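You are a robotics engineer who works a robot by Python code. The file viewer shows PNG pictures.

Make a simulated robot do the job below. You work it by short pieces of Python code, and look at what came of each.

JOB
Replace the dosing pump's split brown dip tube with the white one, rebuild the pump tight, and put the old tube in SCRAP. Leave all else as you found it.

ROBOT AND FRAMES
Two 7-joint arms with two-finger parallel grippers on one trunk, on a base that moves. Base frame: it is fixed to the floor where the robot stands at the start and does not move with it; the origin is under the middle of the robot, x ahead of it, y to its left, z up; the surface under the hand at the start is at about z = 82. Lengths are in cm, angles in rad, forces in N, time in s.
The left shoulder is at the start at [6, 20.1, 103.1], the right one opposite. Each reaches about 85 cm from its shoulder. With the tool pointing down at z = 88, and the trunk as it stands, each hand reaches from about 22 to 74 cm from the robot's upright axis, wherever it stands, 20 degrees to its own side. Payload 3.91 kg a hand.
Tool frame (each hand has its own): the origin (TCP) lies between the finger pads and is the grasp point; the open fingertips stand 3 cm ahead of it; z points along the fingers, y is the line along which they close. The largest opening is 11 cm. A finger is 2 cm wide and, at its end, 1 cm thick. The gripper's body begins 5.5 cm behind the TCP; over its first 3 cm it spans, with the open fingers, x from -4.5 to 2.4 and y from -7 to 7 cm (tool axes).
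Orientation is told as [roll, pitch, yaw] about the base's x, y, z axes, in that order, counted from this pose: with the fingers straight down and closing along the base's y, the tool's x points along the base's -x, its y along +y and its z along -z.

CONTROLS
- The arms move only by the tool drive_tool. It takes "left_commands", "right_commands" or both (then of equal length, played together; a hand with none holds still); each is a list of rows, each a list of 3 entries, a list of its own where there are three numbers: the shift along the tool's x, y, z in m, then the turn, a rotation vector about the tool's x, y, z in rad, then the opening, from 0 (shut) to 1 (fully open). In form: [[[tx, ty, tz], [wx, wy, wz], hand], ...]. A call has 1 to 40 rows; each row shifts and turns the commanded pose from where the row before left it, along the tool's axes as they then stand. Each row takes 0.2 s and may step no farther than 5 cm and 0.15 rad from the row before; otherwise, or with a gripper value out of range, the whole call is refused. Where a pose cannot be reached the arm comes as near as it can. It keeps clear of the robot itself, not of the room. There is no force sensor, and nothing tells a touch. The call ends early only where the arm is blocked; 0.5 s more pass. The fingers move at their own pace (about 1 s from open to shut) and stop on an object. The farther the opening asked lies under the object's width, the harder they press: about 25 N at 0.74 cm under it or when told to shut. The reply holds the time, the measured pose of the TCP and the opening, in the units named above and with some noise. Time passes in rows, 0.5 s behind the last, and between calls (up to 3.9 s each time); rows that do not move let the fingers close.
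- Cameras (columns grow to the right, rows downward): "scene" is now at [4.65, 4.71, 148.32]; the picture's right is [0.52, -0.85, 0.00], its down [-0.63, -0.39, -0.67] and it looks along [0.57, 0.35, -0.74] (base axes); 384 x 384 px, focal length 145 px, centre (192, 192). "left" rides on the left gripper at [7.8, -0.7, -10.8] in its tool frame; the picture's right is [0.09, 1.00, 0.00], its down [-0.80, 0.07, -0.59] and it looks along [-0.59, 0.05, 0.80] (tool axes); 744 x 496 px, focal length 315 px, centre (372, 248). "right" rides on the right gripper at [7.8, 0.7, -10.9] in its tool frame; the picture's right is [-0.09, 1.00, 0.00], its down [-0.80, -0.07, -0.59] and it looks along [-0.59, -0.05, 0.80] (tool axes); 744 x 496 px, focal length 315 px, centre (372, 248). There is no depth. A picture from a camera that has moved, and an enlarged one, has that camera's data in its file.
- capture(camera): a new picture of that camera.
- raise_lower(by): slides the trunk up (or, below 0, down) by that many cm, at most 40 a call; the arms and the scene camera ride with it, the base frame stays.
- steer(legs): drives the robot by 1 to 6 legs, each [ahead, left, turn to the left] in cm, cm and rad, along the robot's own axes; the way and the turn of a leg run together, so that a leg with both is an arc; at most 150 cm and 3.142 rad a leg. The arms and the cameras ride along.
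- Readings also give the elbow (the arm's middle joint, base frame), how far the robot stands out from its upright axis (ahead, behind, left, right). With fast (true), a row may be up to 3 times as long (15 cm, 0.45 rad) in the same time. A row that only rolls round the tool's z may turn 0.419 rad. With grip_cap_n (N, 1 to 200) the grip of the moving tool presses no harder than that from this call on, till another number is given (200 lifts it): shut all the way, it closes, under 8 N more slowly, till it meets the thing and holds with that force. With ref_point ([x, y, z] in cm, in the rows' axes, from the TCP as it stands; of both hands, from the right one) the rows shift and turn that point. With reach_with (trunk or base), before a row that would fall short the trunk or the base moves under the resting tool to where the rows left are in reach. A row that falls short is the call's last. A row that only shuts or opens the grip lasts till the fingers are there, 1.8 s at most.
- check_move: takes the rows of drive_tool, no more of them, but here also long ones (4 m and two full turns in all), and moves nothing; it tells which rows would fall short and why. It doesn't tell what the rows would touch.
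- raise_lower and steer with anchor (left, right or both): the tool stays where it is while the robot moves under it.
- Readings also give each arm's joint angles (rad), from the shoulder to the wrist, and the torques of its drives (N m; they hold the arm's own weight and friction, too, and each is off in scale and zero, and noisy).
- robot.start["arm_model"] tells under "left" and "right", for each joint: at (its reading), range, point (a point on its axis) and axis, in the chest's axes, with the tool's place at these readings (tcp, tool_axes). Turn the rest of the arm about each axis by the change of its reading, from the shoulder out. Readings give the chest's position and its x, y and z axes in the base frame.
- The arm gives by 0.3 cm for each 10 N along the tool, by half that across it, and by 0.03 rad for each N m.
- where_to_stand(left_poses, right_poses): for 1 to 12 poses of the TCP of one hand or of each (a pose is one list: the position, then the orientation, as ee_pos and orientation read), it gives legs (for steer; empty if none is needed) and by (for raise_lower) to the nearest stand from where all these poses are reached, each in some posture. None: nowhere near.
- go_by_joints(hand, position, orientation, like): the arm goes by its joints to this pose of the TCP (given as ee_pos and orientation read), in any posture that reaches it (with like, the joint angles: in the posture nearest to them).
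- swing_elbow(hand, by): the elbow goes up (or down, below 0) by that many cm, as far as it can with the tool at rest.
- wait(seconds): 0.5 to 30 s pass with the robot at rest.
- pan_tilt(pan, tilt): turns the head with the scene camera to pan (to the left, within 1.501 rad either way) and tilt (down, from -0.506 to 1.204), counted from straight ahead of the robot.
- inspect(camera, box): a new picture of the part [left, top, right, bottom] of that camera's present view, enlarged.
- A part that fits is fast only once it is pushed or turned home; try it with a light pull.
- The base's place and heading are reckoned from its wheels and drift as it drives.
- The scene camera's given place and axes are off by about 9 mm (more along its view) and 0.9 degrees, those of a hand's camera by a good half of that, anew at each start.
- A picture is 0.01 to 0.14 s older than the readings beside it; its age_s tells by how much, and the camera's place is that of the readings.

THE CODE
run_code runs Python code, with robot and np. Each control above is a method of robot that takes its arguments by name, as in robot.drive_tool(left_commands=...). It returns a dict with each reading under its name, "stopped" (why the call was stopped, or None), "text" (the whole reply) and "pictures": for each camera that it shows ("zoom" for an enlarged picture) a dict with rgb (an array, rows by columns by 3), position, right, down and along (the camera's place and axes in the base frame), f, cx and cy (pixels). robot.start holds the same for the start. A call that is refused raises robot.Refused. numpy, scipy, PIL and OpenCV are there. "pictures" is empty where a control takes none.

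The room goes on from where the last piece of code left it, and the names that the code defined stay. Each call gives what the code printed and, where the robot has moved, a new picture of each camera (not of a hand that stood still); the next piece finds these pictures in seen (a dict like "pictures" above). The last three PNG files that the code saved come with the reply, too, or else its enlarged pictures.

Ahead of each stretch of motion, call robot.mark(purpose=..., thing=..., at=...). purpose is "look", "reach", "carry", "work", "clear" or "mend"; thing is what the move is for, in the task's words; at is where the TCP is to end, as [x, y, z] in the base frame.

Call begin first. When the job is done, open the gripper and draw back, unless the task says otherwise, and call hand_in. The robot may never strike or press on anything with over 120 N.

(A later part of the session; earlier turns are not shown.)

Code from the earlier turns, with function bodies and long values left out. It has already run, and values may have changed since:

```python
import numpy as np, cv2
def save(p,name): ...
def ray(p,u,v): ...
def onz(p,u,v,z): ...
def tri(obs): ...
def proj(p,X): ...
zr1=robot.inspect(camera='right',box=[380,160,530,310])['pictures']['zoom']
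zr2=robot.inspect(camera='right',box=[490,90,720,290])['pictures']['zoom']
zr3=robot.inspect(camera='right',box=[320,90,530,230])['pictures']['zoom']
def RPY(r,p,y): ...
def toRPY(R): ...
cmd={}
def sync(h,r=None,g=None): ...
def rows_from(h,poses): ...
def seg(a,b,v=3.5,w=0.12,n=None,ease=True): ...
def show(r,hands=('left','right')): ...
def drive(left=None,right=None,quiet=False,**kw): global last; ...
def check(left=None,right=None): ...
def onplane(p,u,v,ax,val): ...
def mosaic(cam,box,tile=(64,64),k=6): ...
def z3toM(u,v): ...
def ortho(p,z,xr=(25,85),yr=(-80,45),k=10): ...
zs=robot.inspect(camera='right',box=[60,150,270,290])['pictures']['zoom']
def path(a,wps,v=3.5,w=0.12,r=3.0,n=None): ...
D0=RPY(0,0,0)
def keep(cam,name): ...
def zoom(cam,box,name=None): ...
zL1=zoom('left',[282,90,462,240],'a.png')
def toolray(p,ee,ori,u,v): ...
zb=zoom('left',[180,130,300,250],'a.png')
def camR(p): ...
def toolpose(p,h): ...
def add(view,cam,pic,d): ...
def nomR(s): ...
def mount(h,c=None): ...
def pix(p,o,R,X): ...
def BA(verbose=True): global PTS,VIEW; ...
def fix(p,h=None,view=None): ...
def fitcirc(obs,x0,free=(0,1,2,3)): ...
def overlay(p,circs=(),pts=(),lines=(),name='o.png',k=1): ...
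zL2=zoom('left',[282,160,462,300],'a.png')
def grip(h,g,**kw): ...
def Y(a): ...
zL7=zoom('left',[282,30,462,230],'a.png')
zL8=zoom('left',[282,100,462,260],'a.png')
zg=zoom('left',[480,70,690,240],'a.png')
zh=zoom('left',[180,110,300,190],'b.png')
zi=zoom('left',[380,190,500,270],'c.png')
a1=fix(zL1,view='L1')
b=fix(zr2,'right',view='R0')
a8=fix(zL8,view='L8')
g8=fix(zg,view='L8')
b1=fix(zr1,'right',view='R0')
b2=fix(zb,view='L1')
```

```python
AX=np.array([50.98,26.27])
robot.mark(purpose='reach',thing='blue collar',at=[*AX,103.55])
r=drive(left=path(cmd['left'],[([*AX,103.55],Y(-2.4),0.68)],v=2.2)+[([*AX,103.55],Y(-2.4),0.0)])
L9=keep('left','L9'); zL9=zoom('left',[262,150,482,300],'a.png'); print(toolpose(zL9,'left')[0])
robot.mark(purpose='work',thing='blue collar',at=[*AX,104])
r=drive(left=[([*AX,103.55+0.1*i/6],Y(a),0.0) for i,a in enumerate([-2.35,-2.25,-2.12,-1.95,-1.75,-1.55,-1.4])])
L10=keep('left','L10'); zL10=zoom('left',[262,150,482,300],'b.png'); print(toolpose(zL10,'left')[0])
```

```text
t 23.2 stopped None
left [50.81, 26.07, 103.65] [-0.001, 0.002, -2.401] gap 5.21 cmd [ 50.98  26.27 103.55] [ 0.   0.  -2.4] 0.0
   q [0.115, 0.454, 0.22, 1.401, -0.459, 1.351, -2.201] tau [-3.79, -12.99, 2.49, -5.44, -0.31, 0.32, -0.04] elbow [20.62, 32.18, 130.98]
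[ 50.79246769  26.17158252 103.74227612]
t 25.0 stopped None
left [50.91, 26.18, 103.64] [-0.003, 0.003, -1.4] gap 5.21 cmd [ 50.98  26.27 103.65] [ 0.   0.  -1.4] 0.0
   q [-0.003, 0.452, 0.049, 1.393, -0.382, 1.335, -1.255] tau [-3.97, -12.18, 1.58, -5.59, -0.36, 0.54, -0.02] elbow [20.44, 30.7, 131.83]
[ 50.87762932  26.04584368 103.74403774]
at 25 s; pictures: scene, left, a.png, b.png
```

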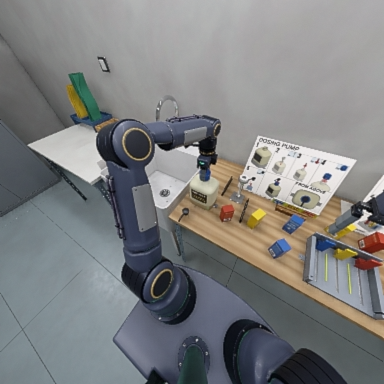

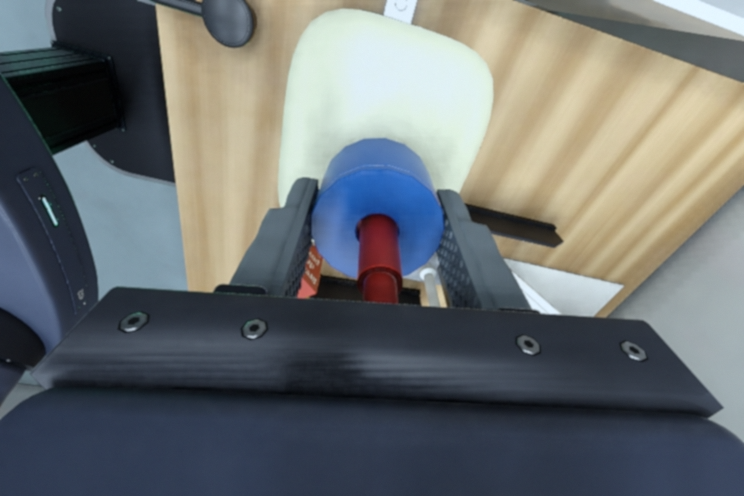

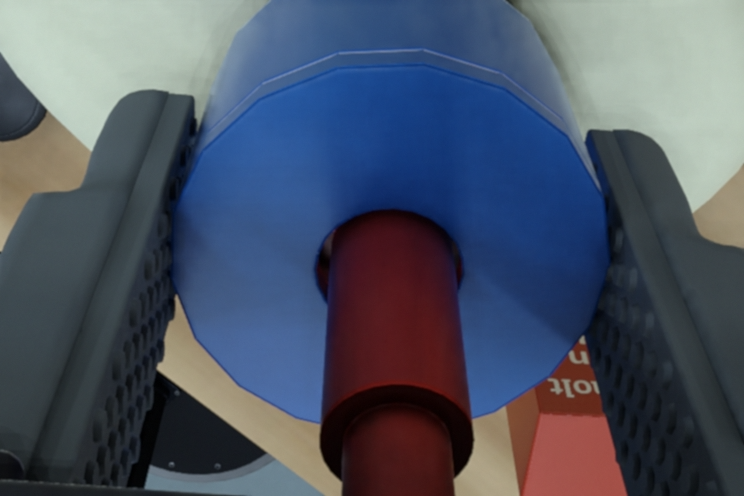

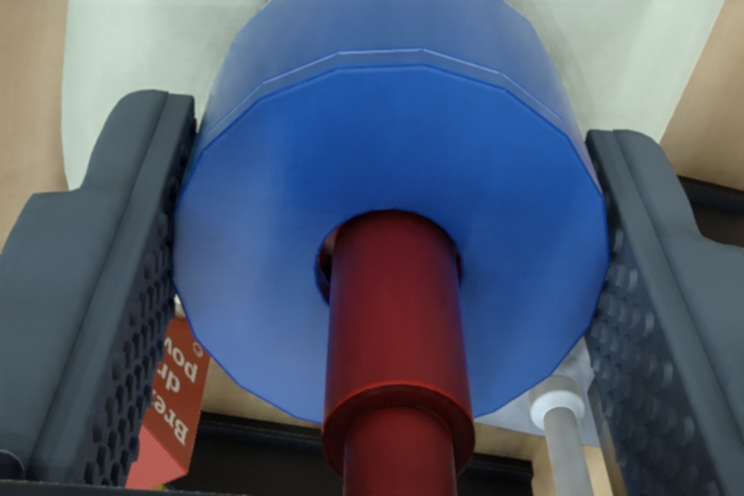

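```python
AX=np.array([50.94,26.18])
def turn(h,a0,a1,z0,z1,step=0.3,g=0.0):
    # shift rows may turn at most 0.15; pure roll rows more
    n=int(np.ceil(abs(a1-a0)/step));return [([*AX,z0+(z1-z0)*(i+1)/n],Y(a0+(a1-a0)*(i+1)/n),g) for i in range(n)]
P=turn('left',-1.4,-1.26,103.65,103.95,0.15)+turn('left',-1.26,-0.3,103.95,103.95,0.33)
r=drive(left=P)
L11=keep('left','L11'); zL11=zoom('left',[262,150,482,300],'a.png'); print(toolpose(zL11,'left')[0])
zs1=zoom('scene',[184,150,228,194],'b.png')
```

```text
t 26.1 stopped None
left [51.01, 26.23, 103.77] [-0.004, 0.0, -0.305] gap 5.21 cmd [ 50.94  26.18 103.95] [ 0.   0.  -0.3] 0.0
   q [-0.133, 0.45, -0.141, 1.391, -0.297, 1.314, -0.222] tau [-4.93, -13.4, 2.2, -5.06, 0.16, 1.53, 0.03] elbow [20.66, 28.4, 132.2]
[ 51.02931823  26.26005926 103.8342259 ]
at 26 s; pictures: scene, left, a.png, b.png
```

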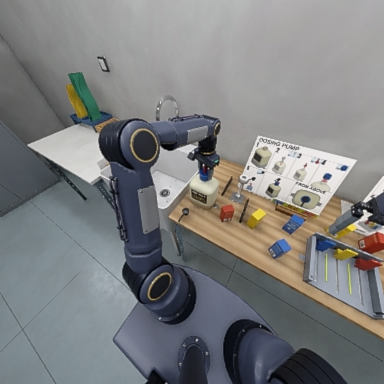

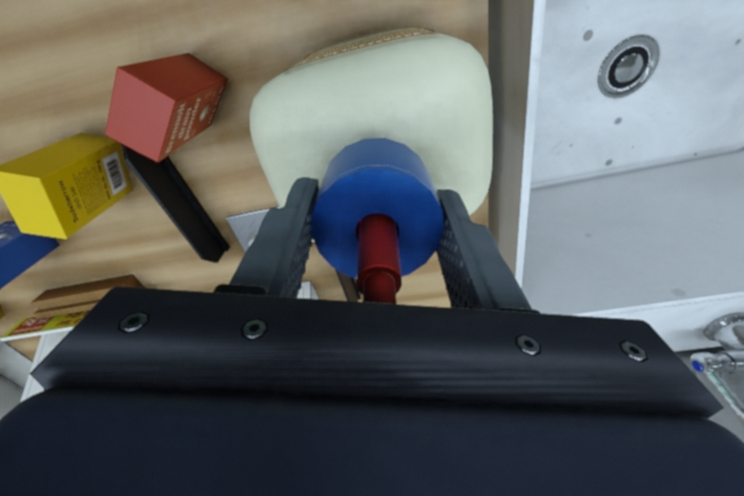

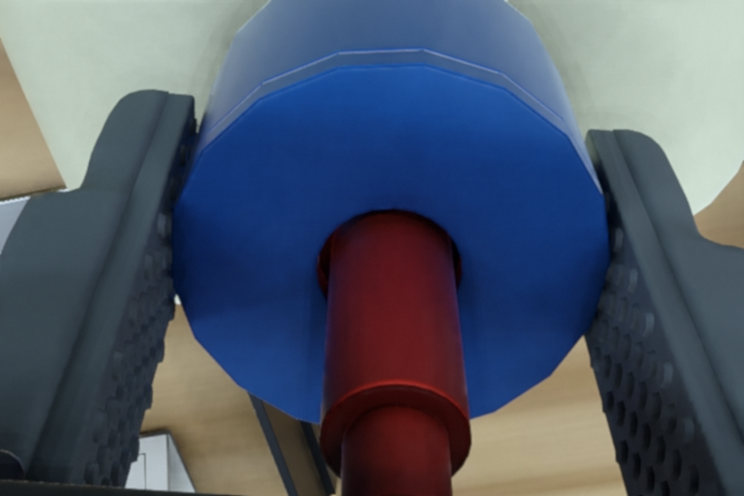

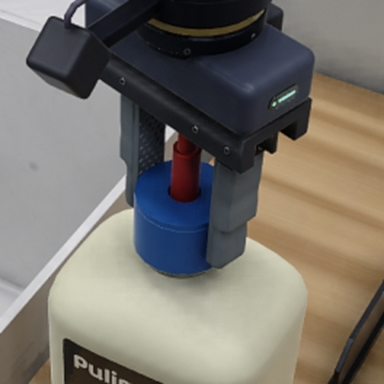

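```python
AX=np.array([51.0,26.28])
P=turn('left',-0.3,-0.16,103.95,104.1,0.15)+turn('left',-0.16,1.2,104.1,104.1,0.35)
r=drive(left=P)
L12=keep('left','L12'); zL12=zoom('left',[262,150,482,300],'a.png'); print(toolpose(zL12,'left')[0])
zs1=zoom('scene',[184,150,228,194],'b.png')
```

```text
t 27.5 stopped None
left [50.89, 26.41, 103.91] [-0.003, 0.0, 1.196] gap 5.2 cmd [ 51.    26.28 104.1 ] [0.  0.  1.2] 0.0
   q [-0.319, 0.469, -0.419, 1.396, -0.169, 1.288, 1.185] tau [-6.01, -13.17, 1.91, -6.44, 0.43, 1.36, -0.01] elbow [20.38, 25.7, 133.02]
[ 50.82172291  26.42413605 103.86464977]
at 28 s; pictures: scene, left, a.png, b.png
```

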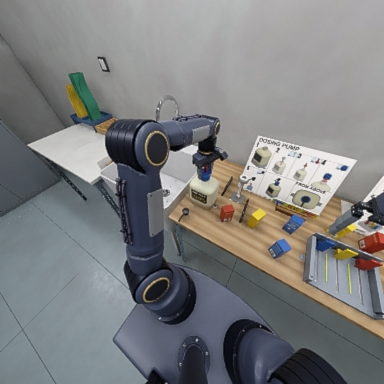

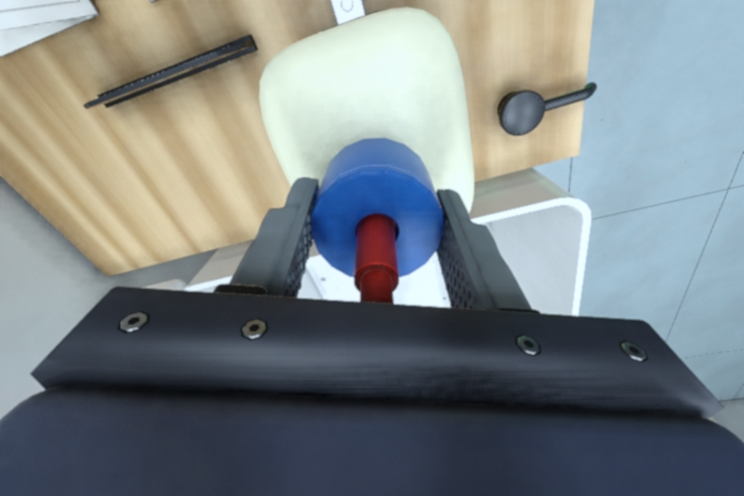

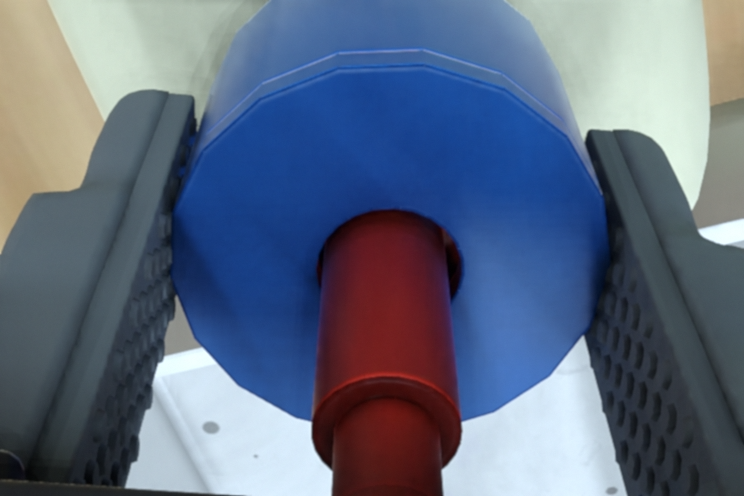

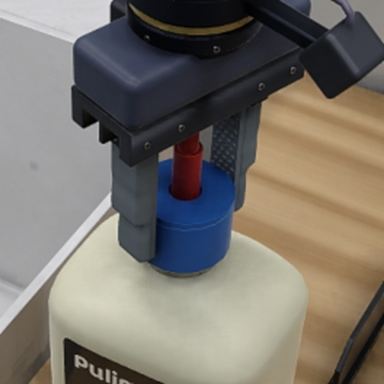

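```python
AX=np.array([50.9,26.36])
P=turn('left',1.2,1.34,104.1,104.25,0.15)+turn('left',1.34,2.5,104.25,104.25,0.3)
r=drive(left=P)
L13=keep('left','L13'); zL13=zoom('left',[262,150,482,300],'a.png'); print(toolpose(zL13,'left')[0])
zs1=zoom('scene',[184,150,228,194],'b.png')
```

```text
t 28.9 stopped None
left [50.87, 26.28, 103.99] [-0.004, 0.003, 2.495] gap 5.2 cmd [ 50.9   26.36 104.25] [0.  0.  2.5] 0.0
   q [-0.49, 0.515, -0.688, 1.4, -0.031, 1.279, 2.379] tau [-5.3, -12.86, -0.27, -7.31, -0.52, 1.02, 0.02] elbow [20.71, 22.72, 133.49]
[ 50.81113659  26.24418366 104.02203055]
at 29 s; pictures: scene, left, a.png, b.png
```

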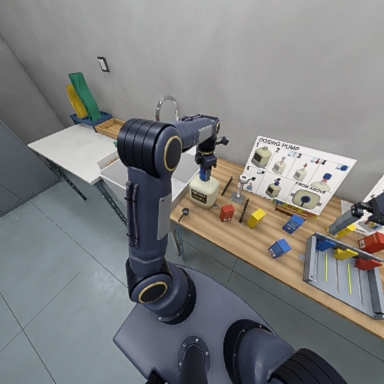

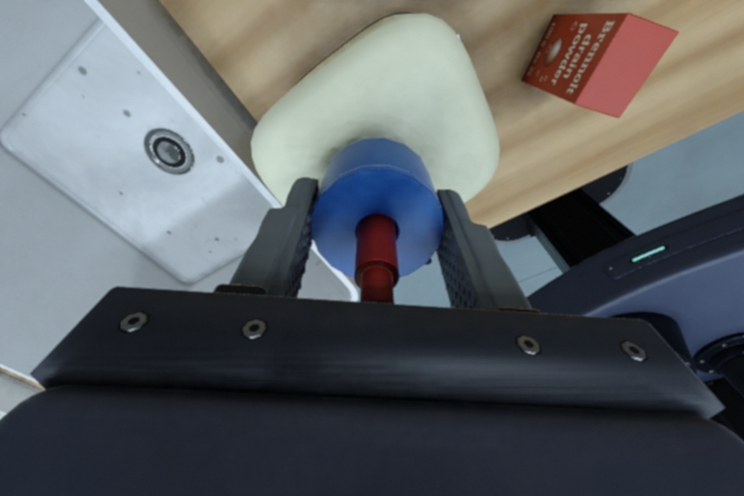

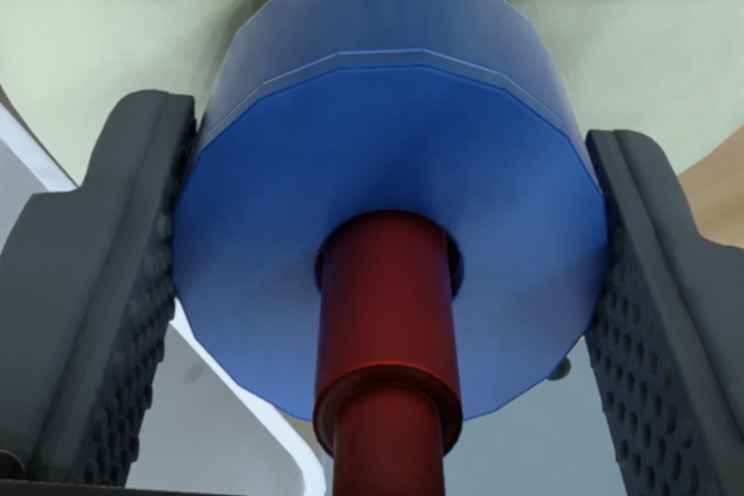

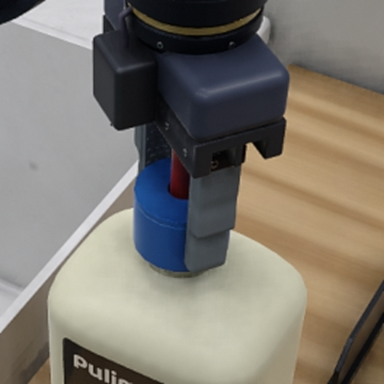

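```python
AX=np.array([50.86,26.28])
P=turn('left',2.5,2.64,104.25,104.35,0.15)+turn('left',2.64,3.02,104.35,104.35,0.25)
r=drive(left=P)
L14=keep('left','L14'); zL14=zoom('left',[262,150,482,300],'a.png'); print(toolpose(zL14,'left')[0])
```

```text
t 29.9 stopped None
left [50.85, 26.23, 104.02] [0.0, -0.001, 3.018] gap 5.2 cmd [ 50.86  26.28 104.35] [0.   0.   3.02] 0.0
   q [-0.56, 0.548, -0.808, 1.398, 0.042, 1.283, 2.85] tau [-5.74, -12.22, -0.77, -7.84, -0.43, 1.06, 0.01] elbow [21.07, 21.53, 133.54]
[ 50.67562377  26.33901223 104.01404763]
at 30 s; pictures: scene, left, a.png
```

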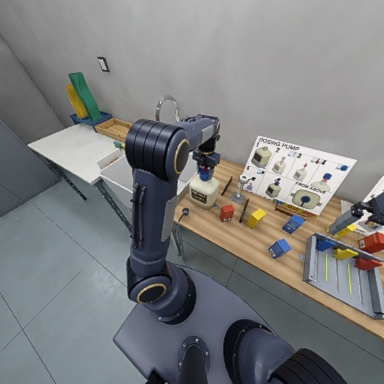

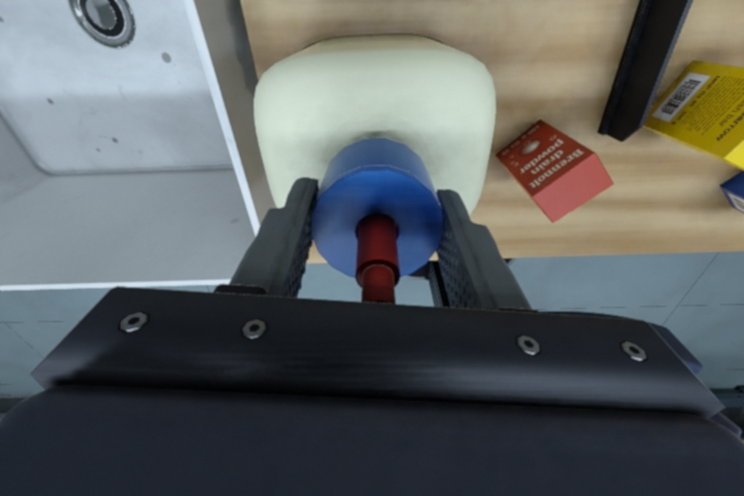

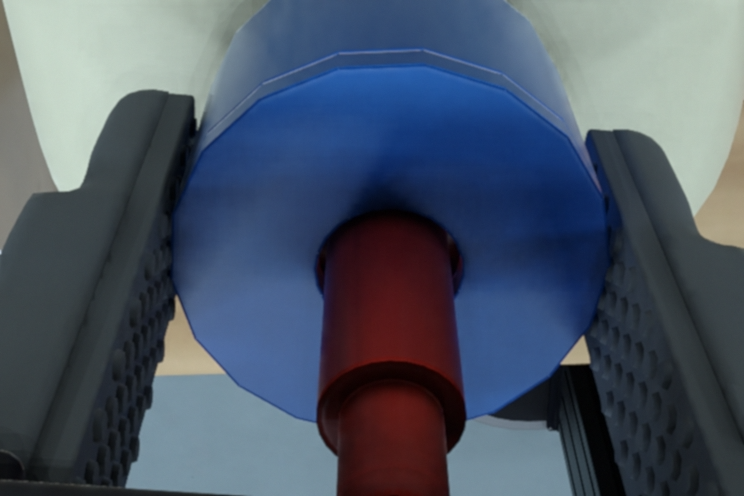

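```python
AX=np.array([50.95,26.25])
a1_=3.02-14*np.pi/8
P=[([*AX,103.95],Y(3.02),0.0),([*AX,103.95],Y(3.02),0.66)]+turn('left',3.02,a1_,103.95,103.95,0.4,g=0.66)+[([*AX,103.95],Y(a1_),0.66),([*AX,103.95],Y(a1_),0.0)]
r=drive(left=P)
L15=keep('left','L15'); zL15=zoom('left',[262,150,482,300],'a.png'); print(toolpose(zL15,'left')[0])
P=turn('left',a1_,a1_+.14,103.95,104.35,0.15)+turn('left',a1_+.14,a1_+1.3,104.35,104.35,0.3)
r=drive(left=P)
L16=keep('left','L16'); zL16=zoom('left',[262,150,482,300],'b.png'); print(toolpose(zL16,'left')[0])
```

```text
t 35.2 stopped None
left [50.8, 26.14, 104.0] [-0.002, 0.002, -2.483] gap 5.05 cmd [ 50.95  26.25 103.95] [ 0.     0.    -2.478] 0.0
   q [0.138, 0.456, 0.257, 1.393, -0.475, 1.367, -2.274] tau [-3.95, -12.82, 2.58, -5.52, -0.3, 0.24, -0.07] elbow [20.83, 32.61, 131.05]
[ 50.77550377  26.25737488 104.03313697]
t 36.6 stopped None
left [50.93, 26.18, 104.05] [-0.004, -0.001, -1.179] gap 5.05 cmd [ 50.95  26.25 104.35] [ 0.     0.    -1.178] 0.0
   q [-0.014, 0.447, 0.035, 1.386, -0.374, 1.342, -1.042] tau [-5.08, -14.62, 2.3, -7.21, -0.32, 0.6, 0.04] elbow [20.52, 30.41, 131.84]
[ 50.85775607  26.18618341 104.15086692]
at 37 s; pictures: scene, left, a.png, b.png
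```

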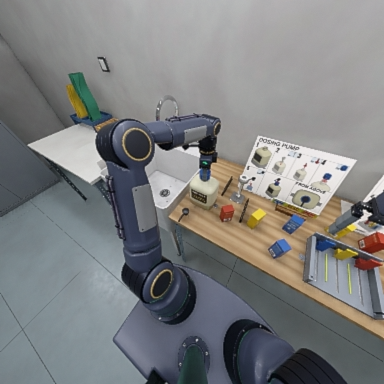

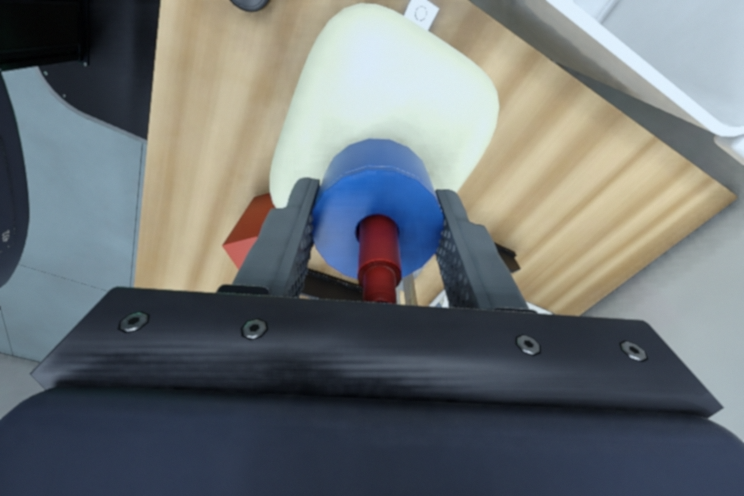

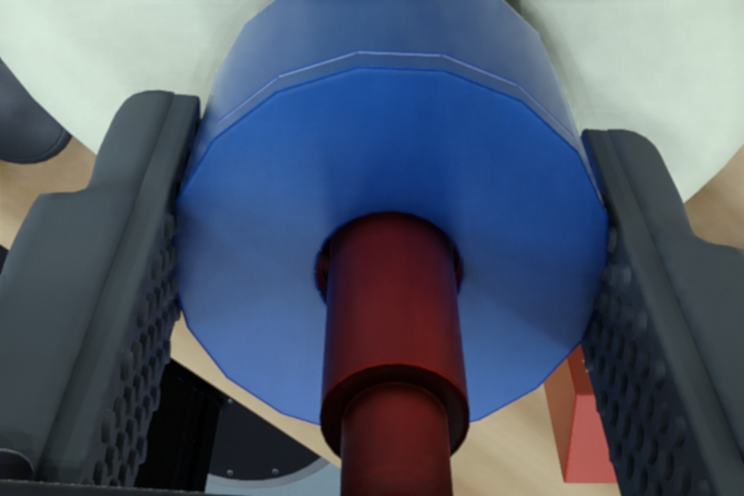

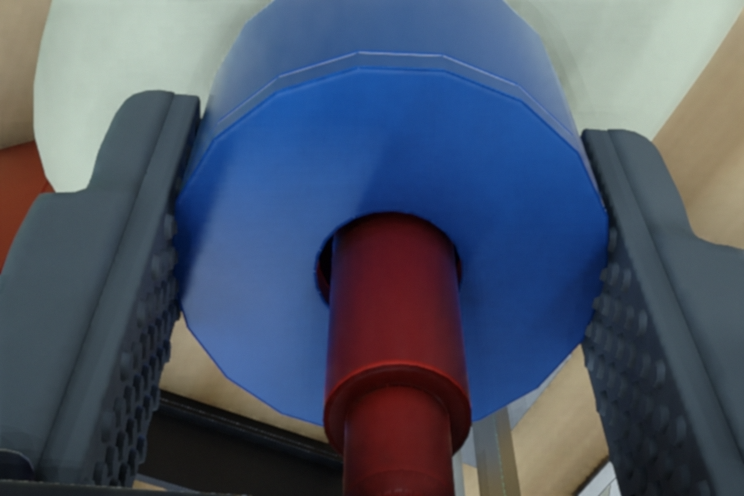

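```python
AX=np.array([51.0,26.28])
a=a1_+1.3
P=turn('left',a,a+.14,104.35,104.5,0.15)+turn('left',a+.14,0.5,104.5,104.5,0.32)
r=drive(left=P)
L17=keep('left','L17'); zL17=zoom('left',[262,150,482,300],'a.png'); print(toolpose(zL17,'left')[0])
```

```text
t 38.4 stopped None
left [50.95, 26.38, 104.28] [-0.002, -0.001, 0.504] gap 5.05 cmd [ 51.    26.28 104.5 ] [0.  0.  0.5] 0.0
   q [-0.216, 0.454, -0.262, 1.386, -0.244, 1.312, 0.545] tau [-5.29, -13.86, 1.73, -7.0, -0.2, 0.92, 0.02] elbow [20.41, 27.57, 132.82]
[ 50.99676924  26.34710719 104.22843853]
at 38 s; pictures: scene, left, a.png
```

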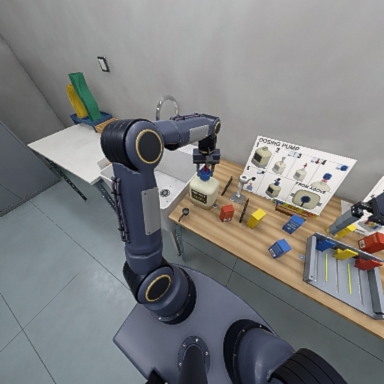

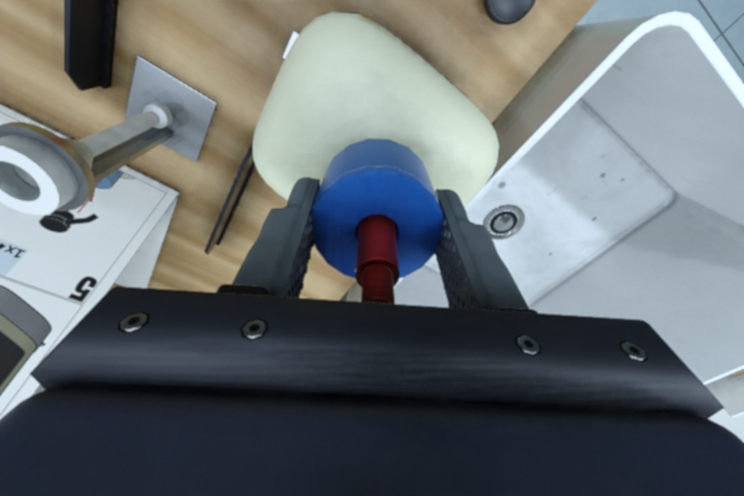

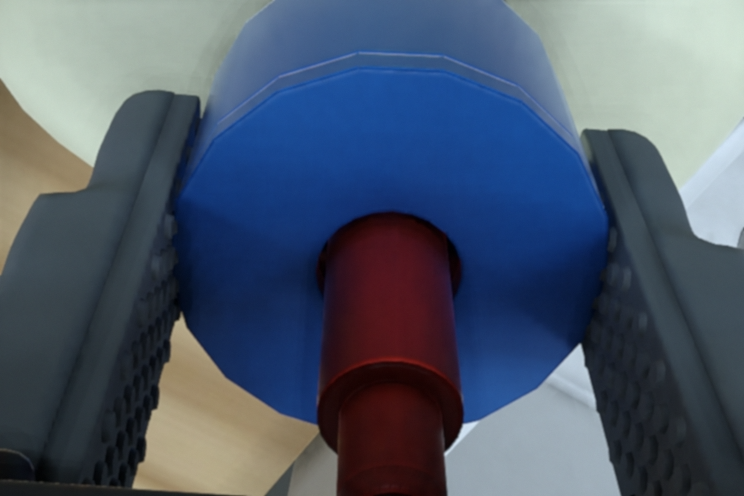

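```python
AX=np.array([50.95,26.35])
P=turn('left',0.5,0.64,104.5,104.65,0.15)+turn('left',0.64,1.9,104.65,104.65,0.32)
r=drive(left=P)
L18=keep('left','L18'); zL18=zoom('left',[262,150,482,300],'a.png'); print(toolpose(zL18,'left')[0])
zs1=zoom('scene',[184,150,228,194],'b.png')
```

```text
t 39.8 stopped None
left [50.9, 26.43, 104.39] [-0.005, 0.001, 1.897] gap 5.02 cmd [ 50.95  26.35 104.65] [0.  0.  1.9] 0.0
   q [-0.394, 0.482, -0.531, 1.391, -0.117, 1.293, 1.845] tau [-5.58, -13.65, 0.78, -7.71, -0.22, 0.84, 0.02] elbow [20.38, 24.89, 133.36]
[ 50.77960563  26.4881384  104.40577062]
at 40 s; pictures: scene, left, a.png, b.png
```

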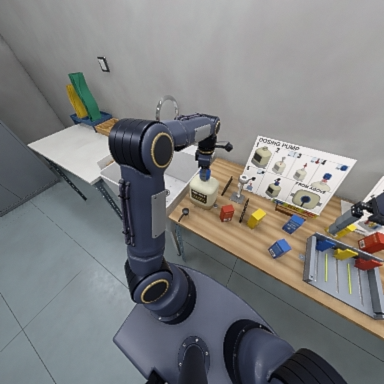

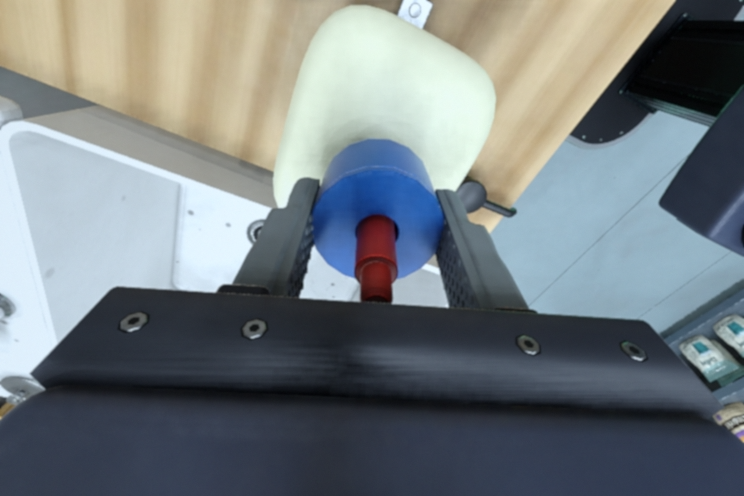

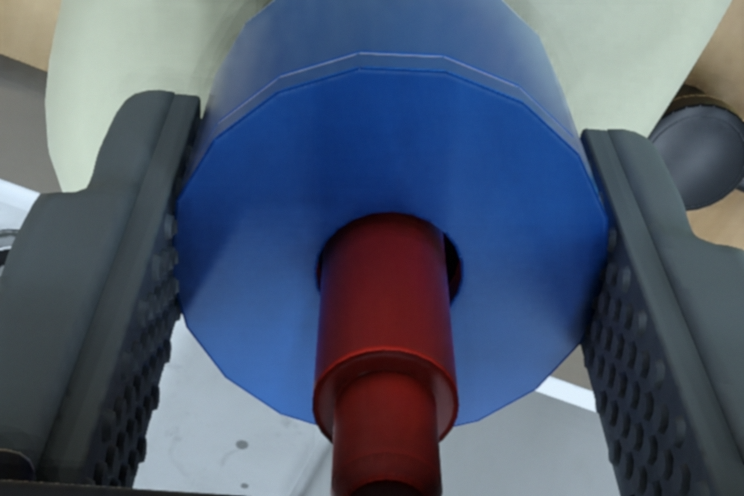

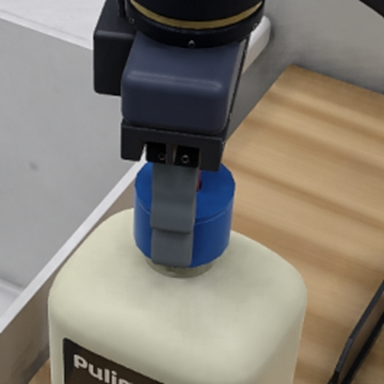

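```python
AX=np.array([50.86,26.3])
P=turn('left',1.9,2.04,104.65,104.8,0.15)+turn('left',2.04,3.02,104.8,104.8,0.33)
r=drive(left=P)
L19=keep('left','L19'); zL19=zoom('left',[262,150,482,300],'a.png'); print(toolpose(zL19,'left')[0])
zs1=zoom('scene',[184,150,228,194],'b.png')
```

```text
t 41.1 stopped None
left [50.79, 26.29, 104.35] [-0.002, 0.003, 3.021] gap 5.02 cmd [ 50.86  26.3  104.8 ] [0.   0.   3.02] 0.0
   q [-0.545, 0.536, -0.775, 1.391, 0.017, 1.292, 2.873] tau [-5.98, -13.07, -0.64, -8.29, -0.26, 0.98, 0.01] elbow [20.67, 21.57, 133.48]
[ 50.58470254  26.23908107 104.29721336]
at 41 s; pictures: scene, left, a.png, b.png
```

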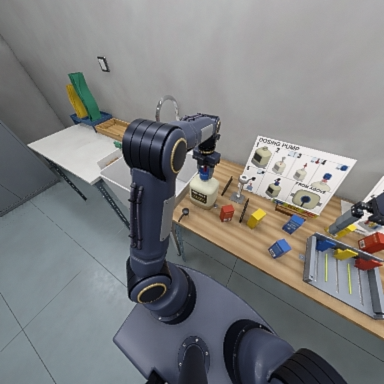

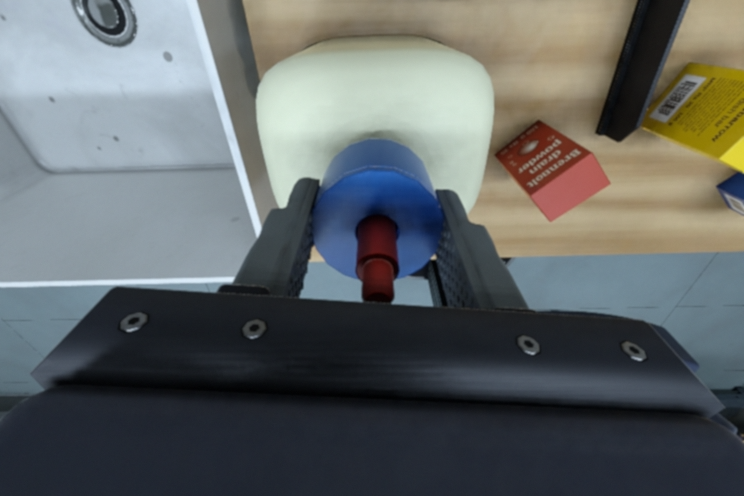

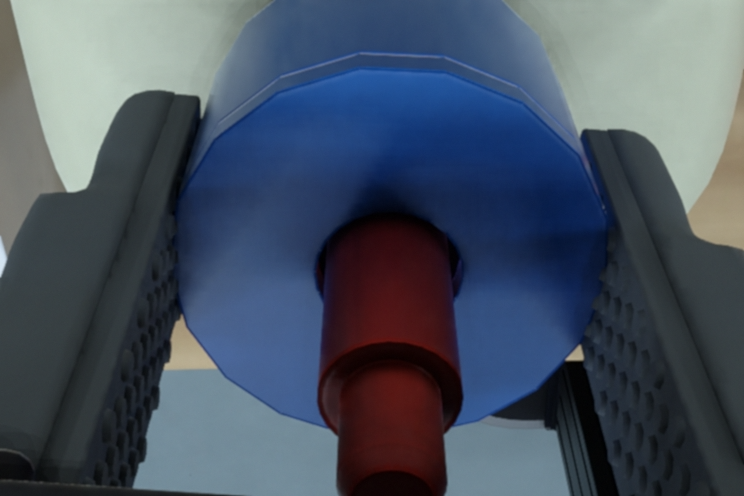

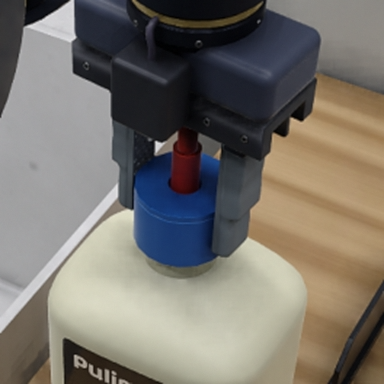

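```python
AX=np.array([50.95,26.25])
P=[([*AX,104.3],Y(3.02),0.0),([*AX,104.3],Y(3.02),0.66)]+turn('left',3.02,a1_,104.3,104.3,0.4,g=0.66)+[([*AX,104.3],Y(a1_),0.66),([*AX,104.3],Y(a1_),0.0)]
r=drive(left=P)
L20=keep('left','L20'); zL20=zoom('left',[262,150,482,300],'a.png'); print(toolpose(zL20,'left')[0])
P=turn('left',a1_,a1_+.14,104.3,104.7,0.15)+turn('left',a1_+.14,a1_+1.95,104.7,104.7,0.31)
r=drive(left=P)
L21=keep('left','L21'); zL21=zoom('left',[262,150,482,300],'b.png'); print(toolpose(zL21,'left')[0])
zs1=zoom('scene',[184,150,228,194],'c.png')
```

```text
t 46.3 stopped None
left [50.84, 26.09, 104.42] [-0.001, 0.002, -2.478] gap 5.11 cmd [ 50.95  26.25 104.3 ] [ 0.     0.    -2.478] 0.0
   q [0.145, 0.452, 0.274, 1.386, -0.478, 1.379, -2.269] tau [-3.49, -11.79, 2.27, -4.6, -0.24, 0.27, -0.06] elbow [20.76, 32.28, 130.64]
[ 50.61812709  26.19868619 104.46456209]
t 48.1 stopped None
left [51.01, 26.15, 104.56] [-0.003, 0.0, -0.533] gap 5.11 cmd [ 50.95  26.25 104.7 ] [ 0.     0.    -0.528] 0.0
   q [-0.082, 0.443, -0.059, 1.377, -0.332, 1.344, -0.424] tau [-4.73, -12.98, 2.18, -4.52, 0.34, 1.85, 0.03] elbow [20.61, 29.76, 132.15]
[ 51.08448738  26.16228508 104.62800049]
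at 48 s; pictures: scene, left, a.png, b.png, c.png
```

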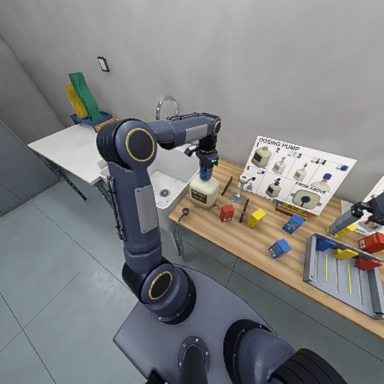

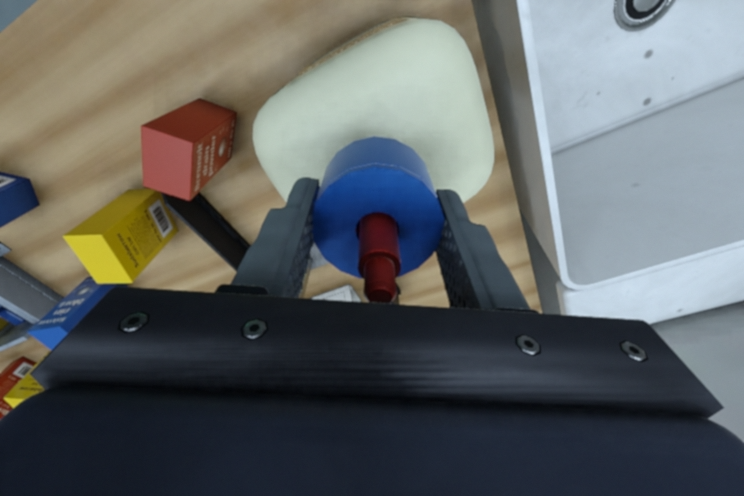

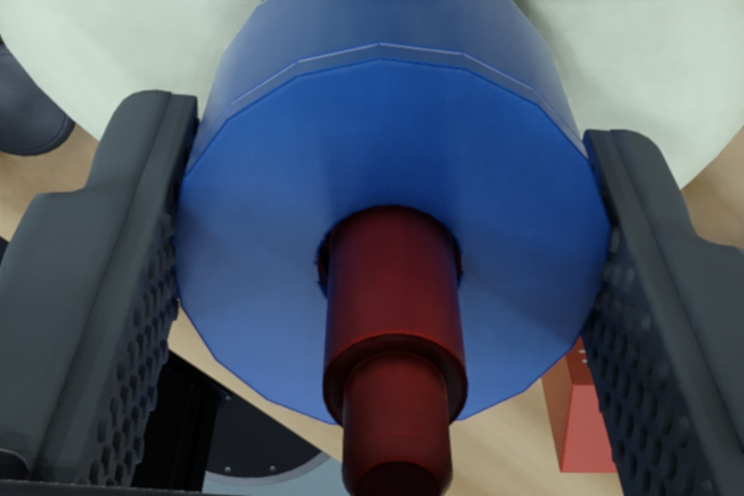

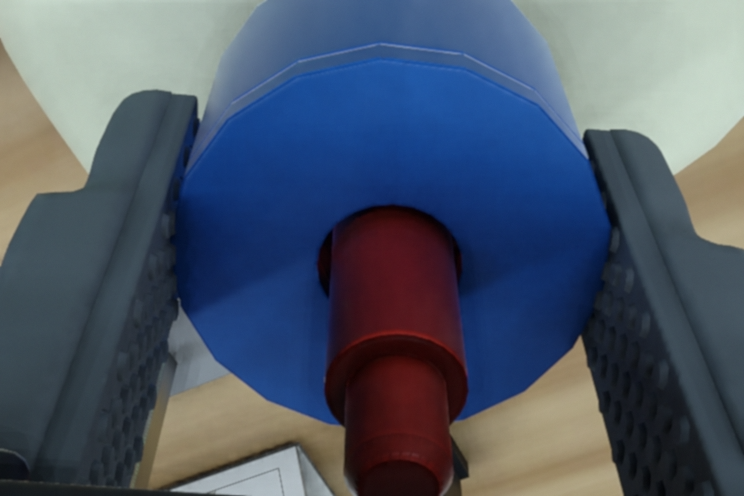

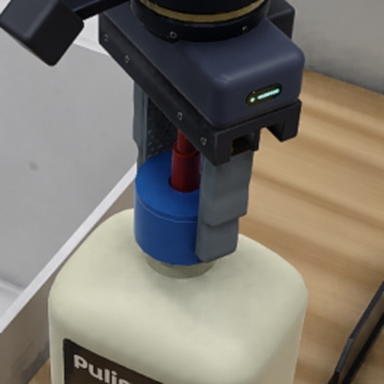

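```python
AX=np.array([51.05,26.28])
a=a1_+1.95
P=turn('left',a,a+.14,104.7,104.95,0.15)+turn('left',a+.14,1.1,104.95,104.95,0.31)
r=drive(left=P)
L22=keep('left','L22'); zL22=zoom('left',[262,150,482,300],'b.png'); print(toolpose(zL22,'left')[0])
zs1=zoom('scene',[184,150,228,194],'c.png')
```

```text
t 49.7 stopped None
left [50.84, 26.28, 104.65] [-0.001, -0.001, 1.1] gap 5.11 cmd [ 51.05  26.28 104.95] [0.  0.  1.1] 0.0
   q [-0.279, 0.459, -0.354, 1.375, -0.201, 1.319, 1.108] tau [-5.97, -13.26, 1.78, -6.99, 0.09, 0.85, 0.0] elbow [20.29, 26.64, 133.09]
[ 50.94397918  26.44796692 104.68681899]
at 50 s; pictures: scene, left, b.png, c.png
```

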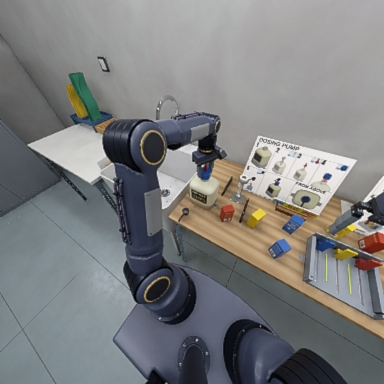

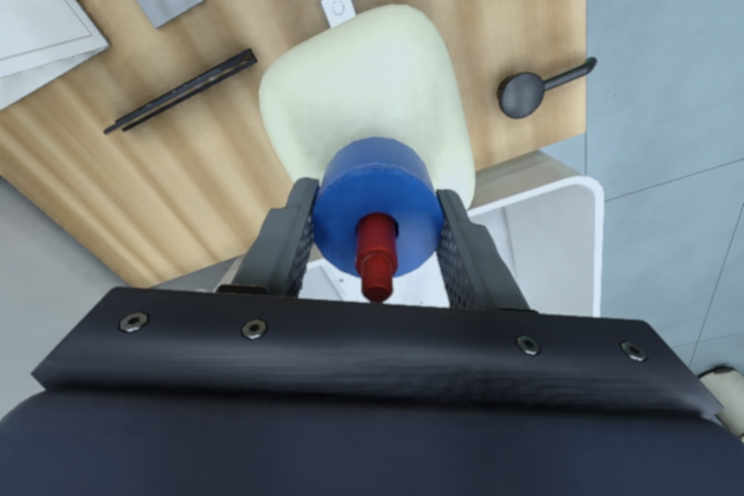

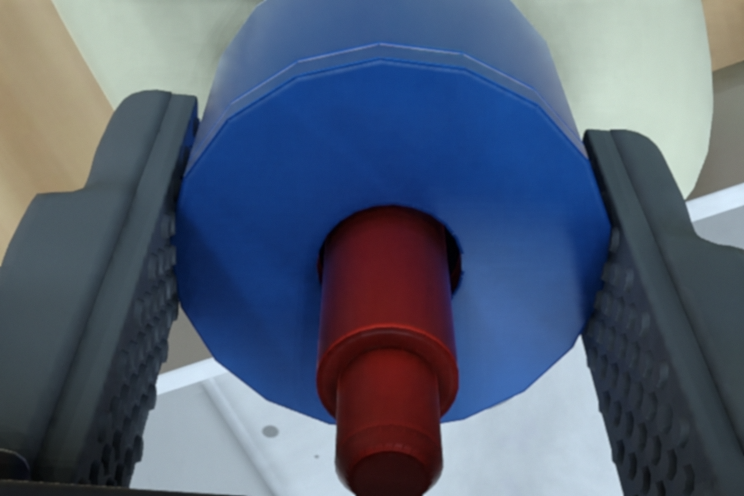

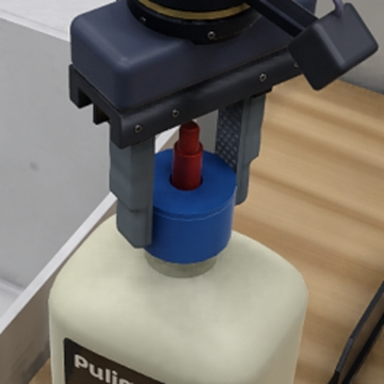

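```python
AX=np.array([50.9,26.33])
P=turn('left',1.1,1.24,104.95,105.1,0.15)+turn('left',1.24,2.6,105.1,105.1,0.31)
r=drive(left=P)
L23=keep('left','L23'); zL23=zoom('left',[262,150,482,300],'b.png'); print(toolpose(zL23,'left')[0])
zs1=zoom('scene',[184,150,228,194],'c.png')
```

```text
t 51.4 stopped None
left [50.8, 26.24, 105.14] [0.0, 0.001, 2.601] gap 5.11 cmd [ 50.9   26.33 105.1 ] [0.  0.  2.6] 0.0
   q [-0.476, 0.504, -0.658, 1.368, -0.051, 1.319, 2.501] tau [-3.85, -9.41, 0.86, -6.25, -0.11, -0.06, -0.1] elbow [20.81, 23.02, 133.54]
[ 50.69450824  26.35404881 105.21021864]
at 51 s; pictures: scene, left, b.png, c.png
```

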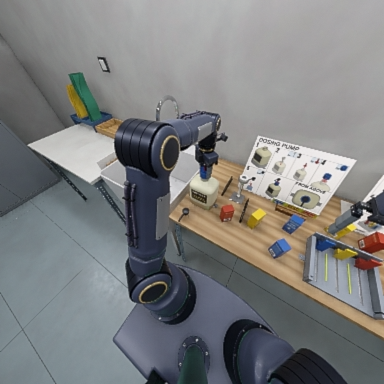

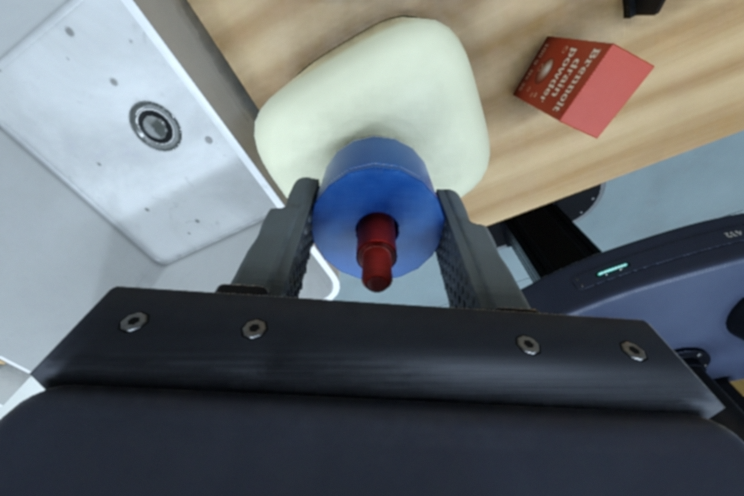

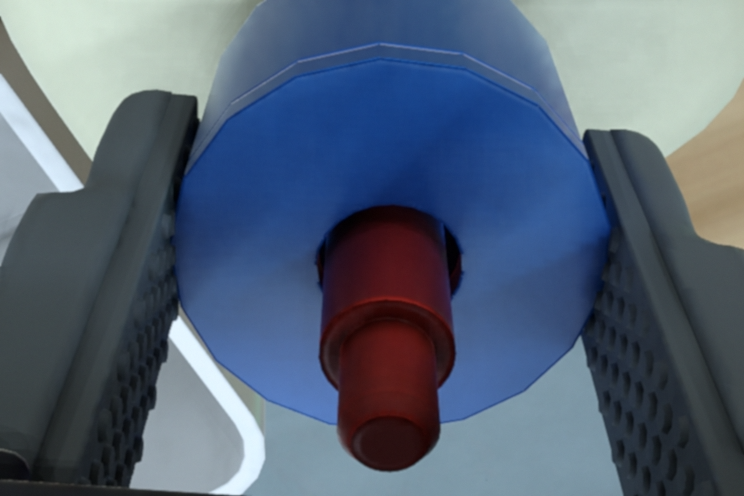

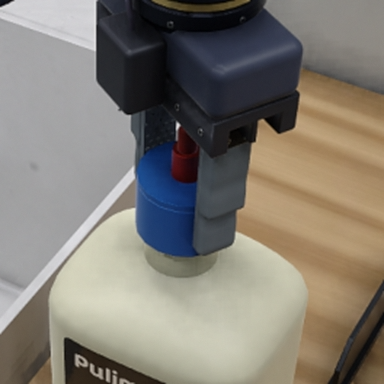

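```python
CP=np.array([37.6,20.5])
robot.mark(purpose='carry',thing='blue collar',at=[*CP,85.7])
P=path(cmd['left'],[([*AX,113],Y(2.6),0)],v=2.2)
P2=path(P[-1],[([*AX,114],Y(2.45),0),([38.5,21,111],Y(0.9),0),([*CP,96],Y(0),0),([*CP,87.3],Y(0),0)],v=3.8,w=0.145,r=4)
print(len(P),len(P2))
r=drive(left=P+P2)
L24=keep('left','L24'); zL24=zoom('left',[262,110,482,300],'a.png'); print(toolpose(zL24,'left')[0])
zs1=zoom('scene',[188,155,224,191],'b.png')
zs2=zoom('scene',[170,170,234,234],'c.png')
```

```text
5 26
t 58.0 stopped None
left [37.46, 20.41, 87.45] [-0.002, 0.003, 0.005] gap 5.11 cmd [37.6 20.5 87.3] [0. 0. 0.] 0.0
   q [-0.337, 0.459, -0.347, 2.121, -0.342, 0.623, 0.309] tau [-3.75, -8.36, 1.31, -3.31, -0.1, -0.07, -0.05] elbow [20.22, 25.94, 133.34]
[37.59874423 20.37171205 87.38147497]
at 58 s; pictures: scene, left, a.png, b.png, c.png
```

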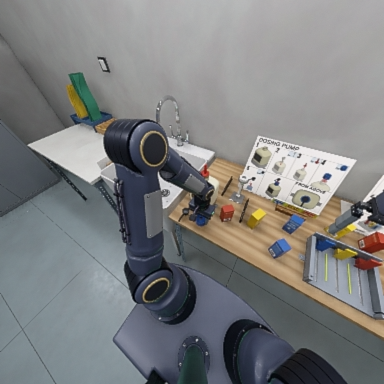

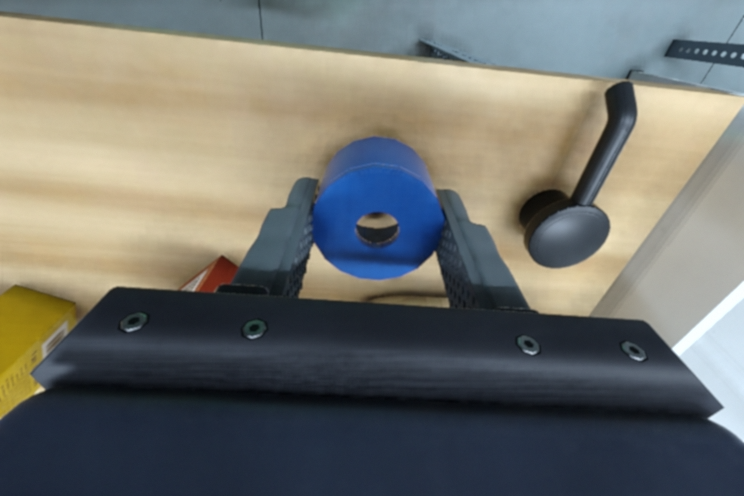

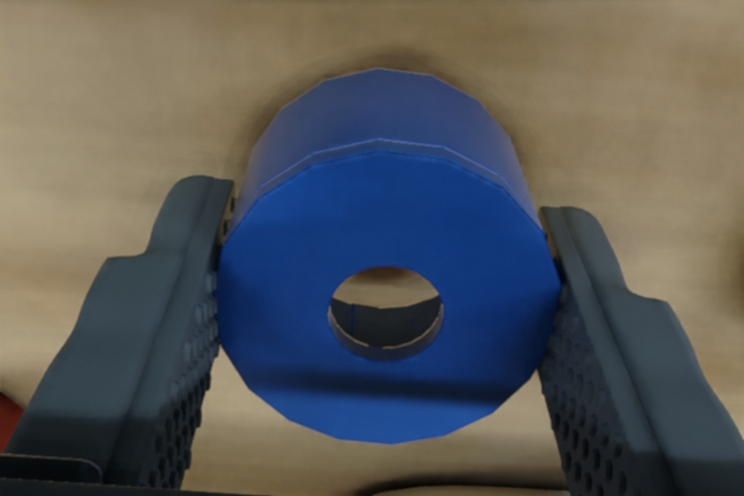

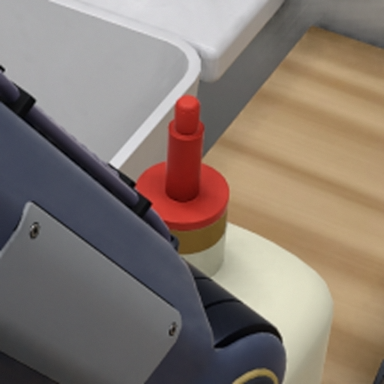

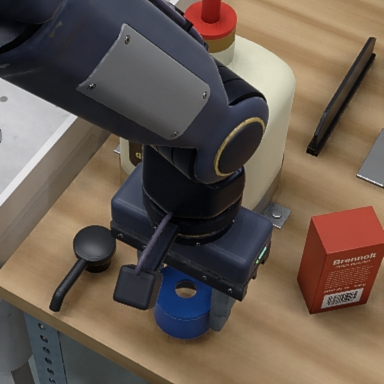

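```python
a=fix(zL24);T=toolpose(zL24,'left')[0]
c,e=fitcirc([(a,[(379,150),(442,158),(500,184),(544,230),(562,288),(540,368),(492,413),(445,436),(395,444),(338,440),(290,420),(248,385),(218,290),(226,238),(262,193),(315,162)])],[37.6,20.4,86.8,2.7],free=(0,1,2))
print(c,e,c[:3]-T)
c2,e=fitcirc([(a,[(377,68),(428,73),(478,100),(328,79),(282,108)])],[c[0],c[1],83.8,2.7],free=(2,));print(c2,e,c2[2]-T[2])
print('hole',fitcirc([(a,[(328,312),(385,266),(444,312),(385,361)])],[c[0],c[1],c[2],.9],free=(0,1,3)))
```

```text
[37.57 20.41 86.84  2.7 ] 0.07 [-0.02874423  0.03828795 -0.54147497]
[37.57 20.41 83.16  2.7 ] 0.02 -4.221474968943269
hole (array([37.58, 20.39, 86.84,  0.89]), np.float64(0.01))
at 58 s; pictures: none, as the robot has not moved
```

```python
r=drive(left=[([*CP,z],D0,0.0) for z in (86.7,86.2,85.9)])
L25=keep('left','L25'); zL25=zoom('left',[262,110,482,300],'a.png'); print(toolpose(zL25,'left')[0])
```

```text
t 59.1 stopped None
left [37.46, 20.48, 85.97] [-0.002, 0.002, -0.003] gap 5.11 cmd [37.6 20.5 85.9] [0. 0. 0.] 0.0
   q [-0.316, 0.494, -0.347, 2.131, -0.347, 0.572, 0.298] tau [-2.96, -8.45, 1.42, -3.15, -0.23, 0.05, -0.08] elbow [21.25, 25.68, 132.86]
[37.53027314 20.56048192 86.01191783]
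at 59 s; pictures: scene, left, a.png
```

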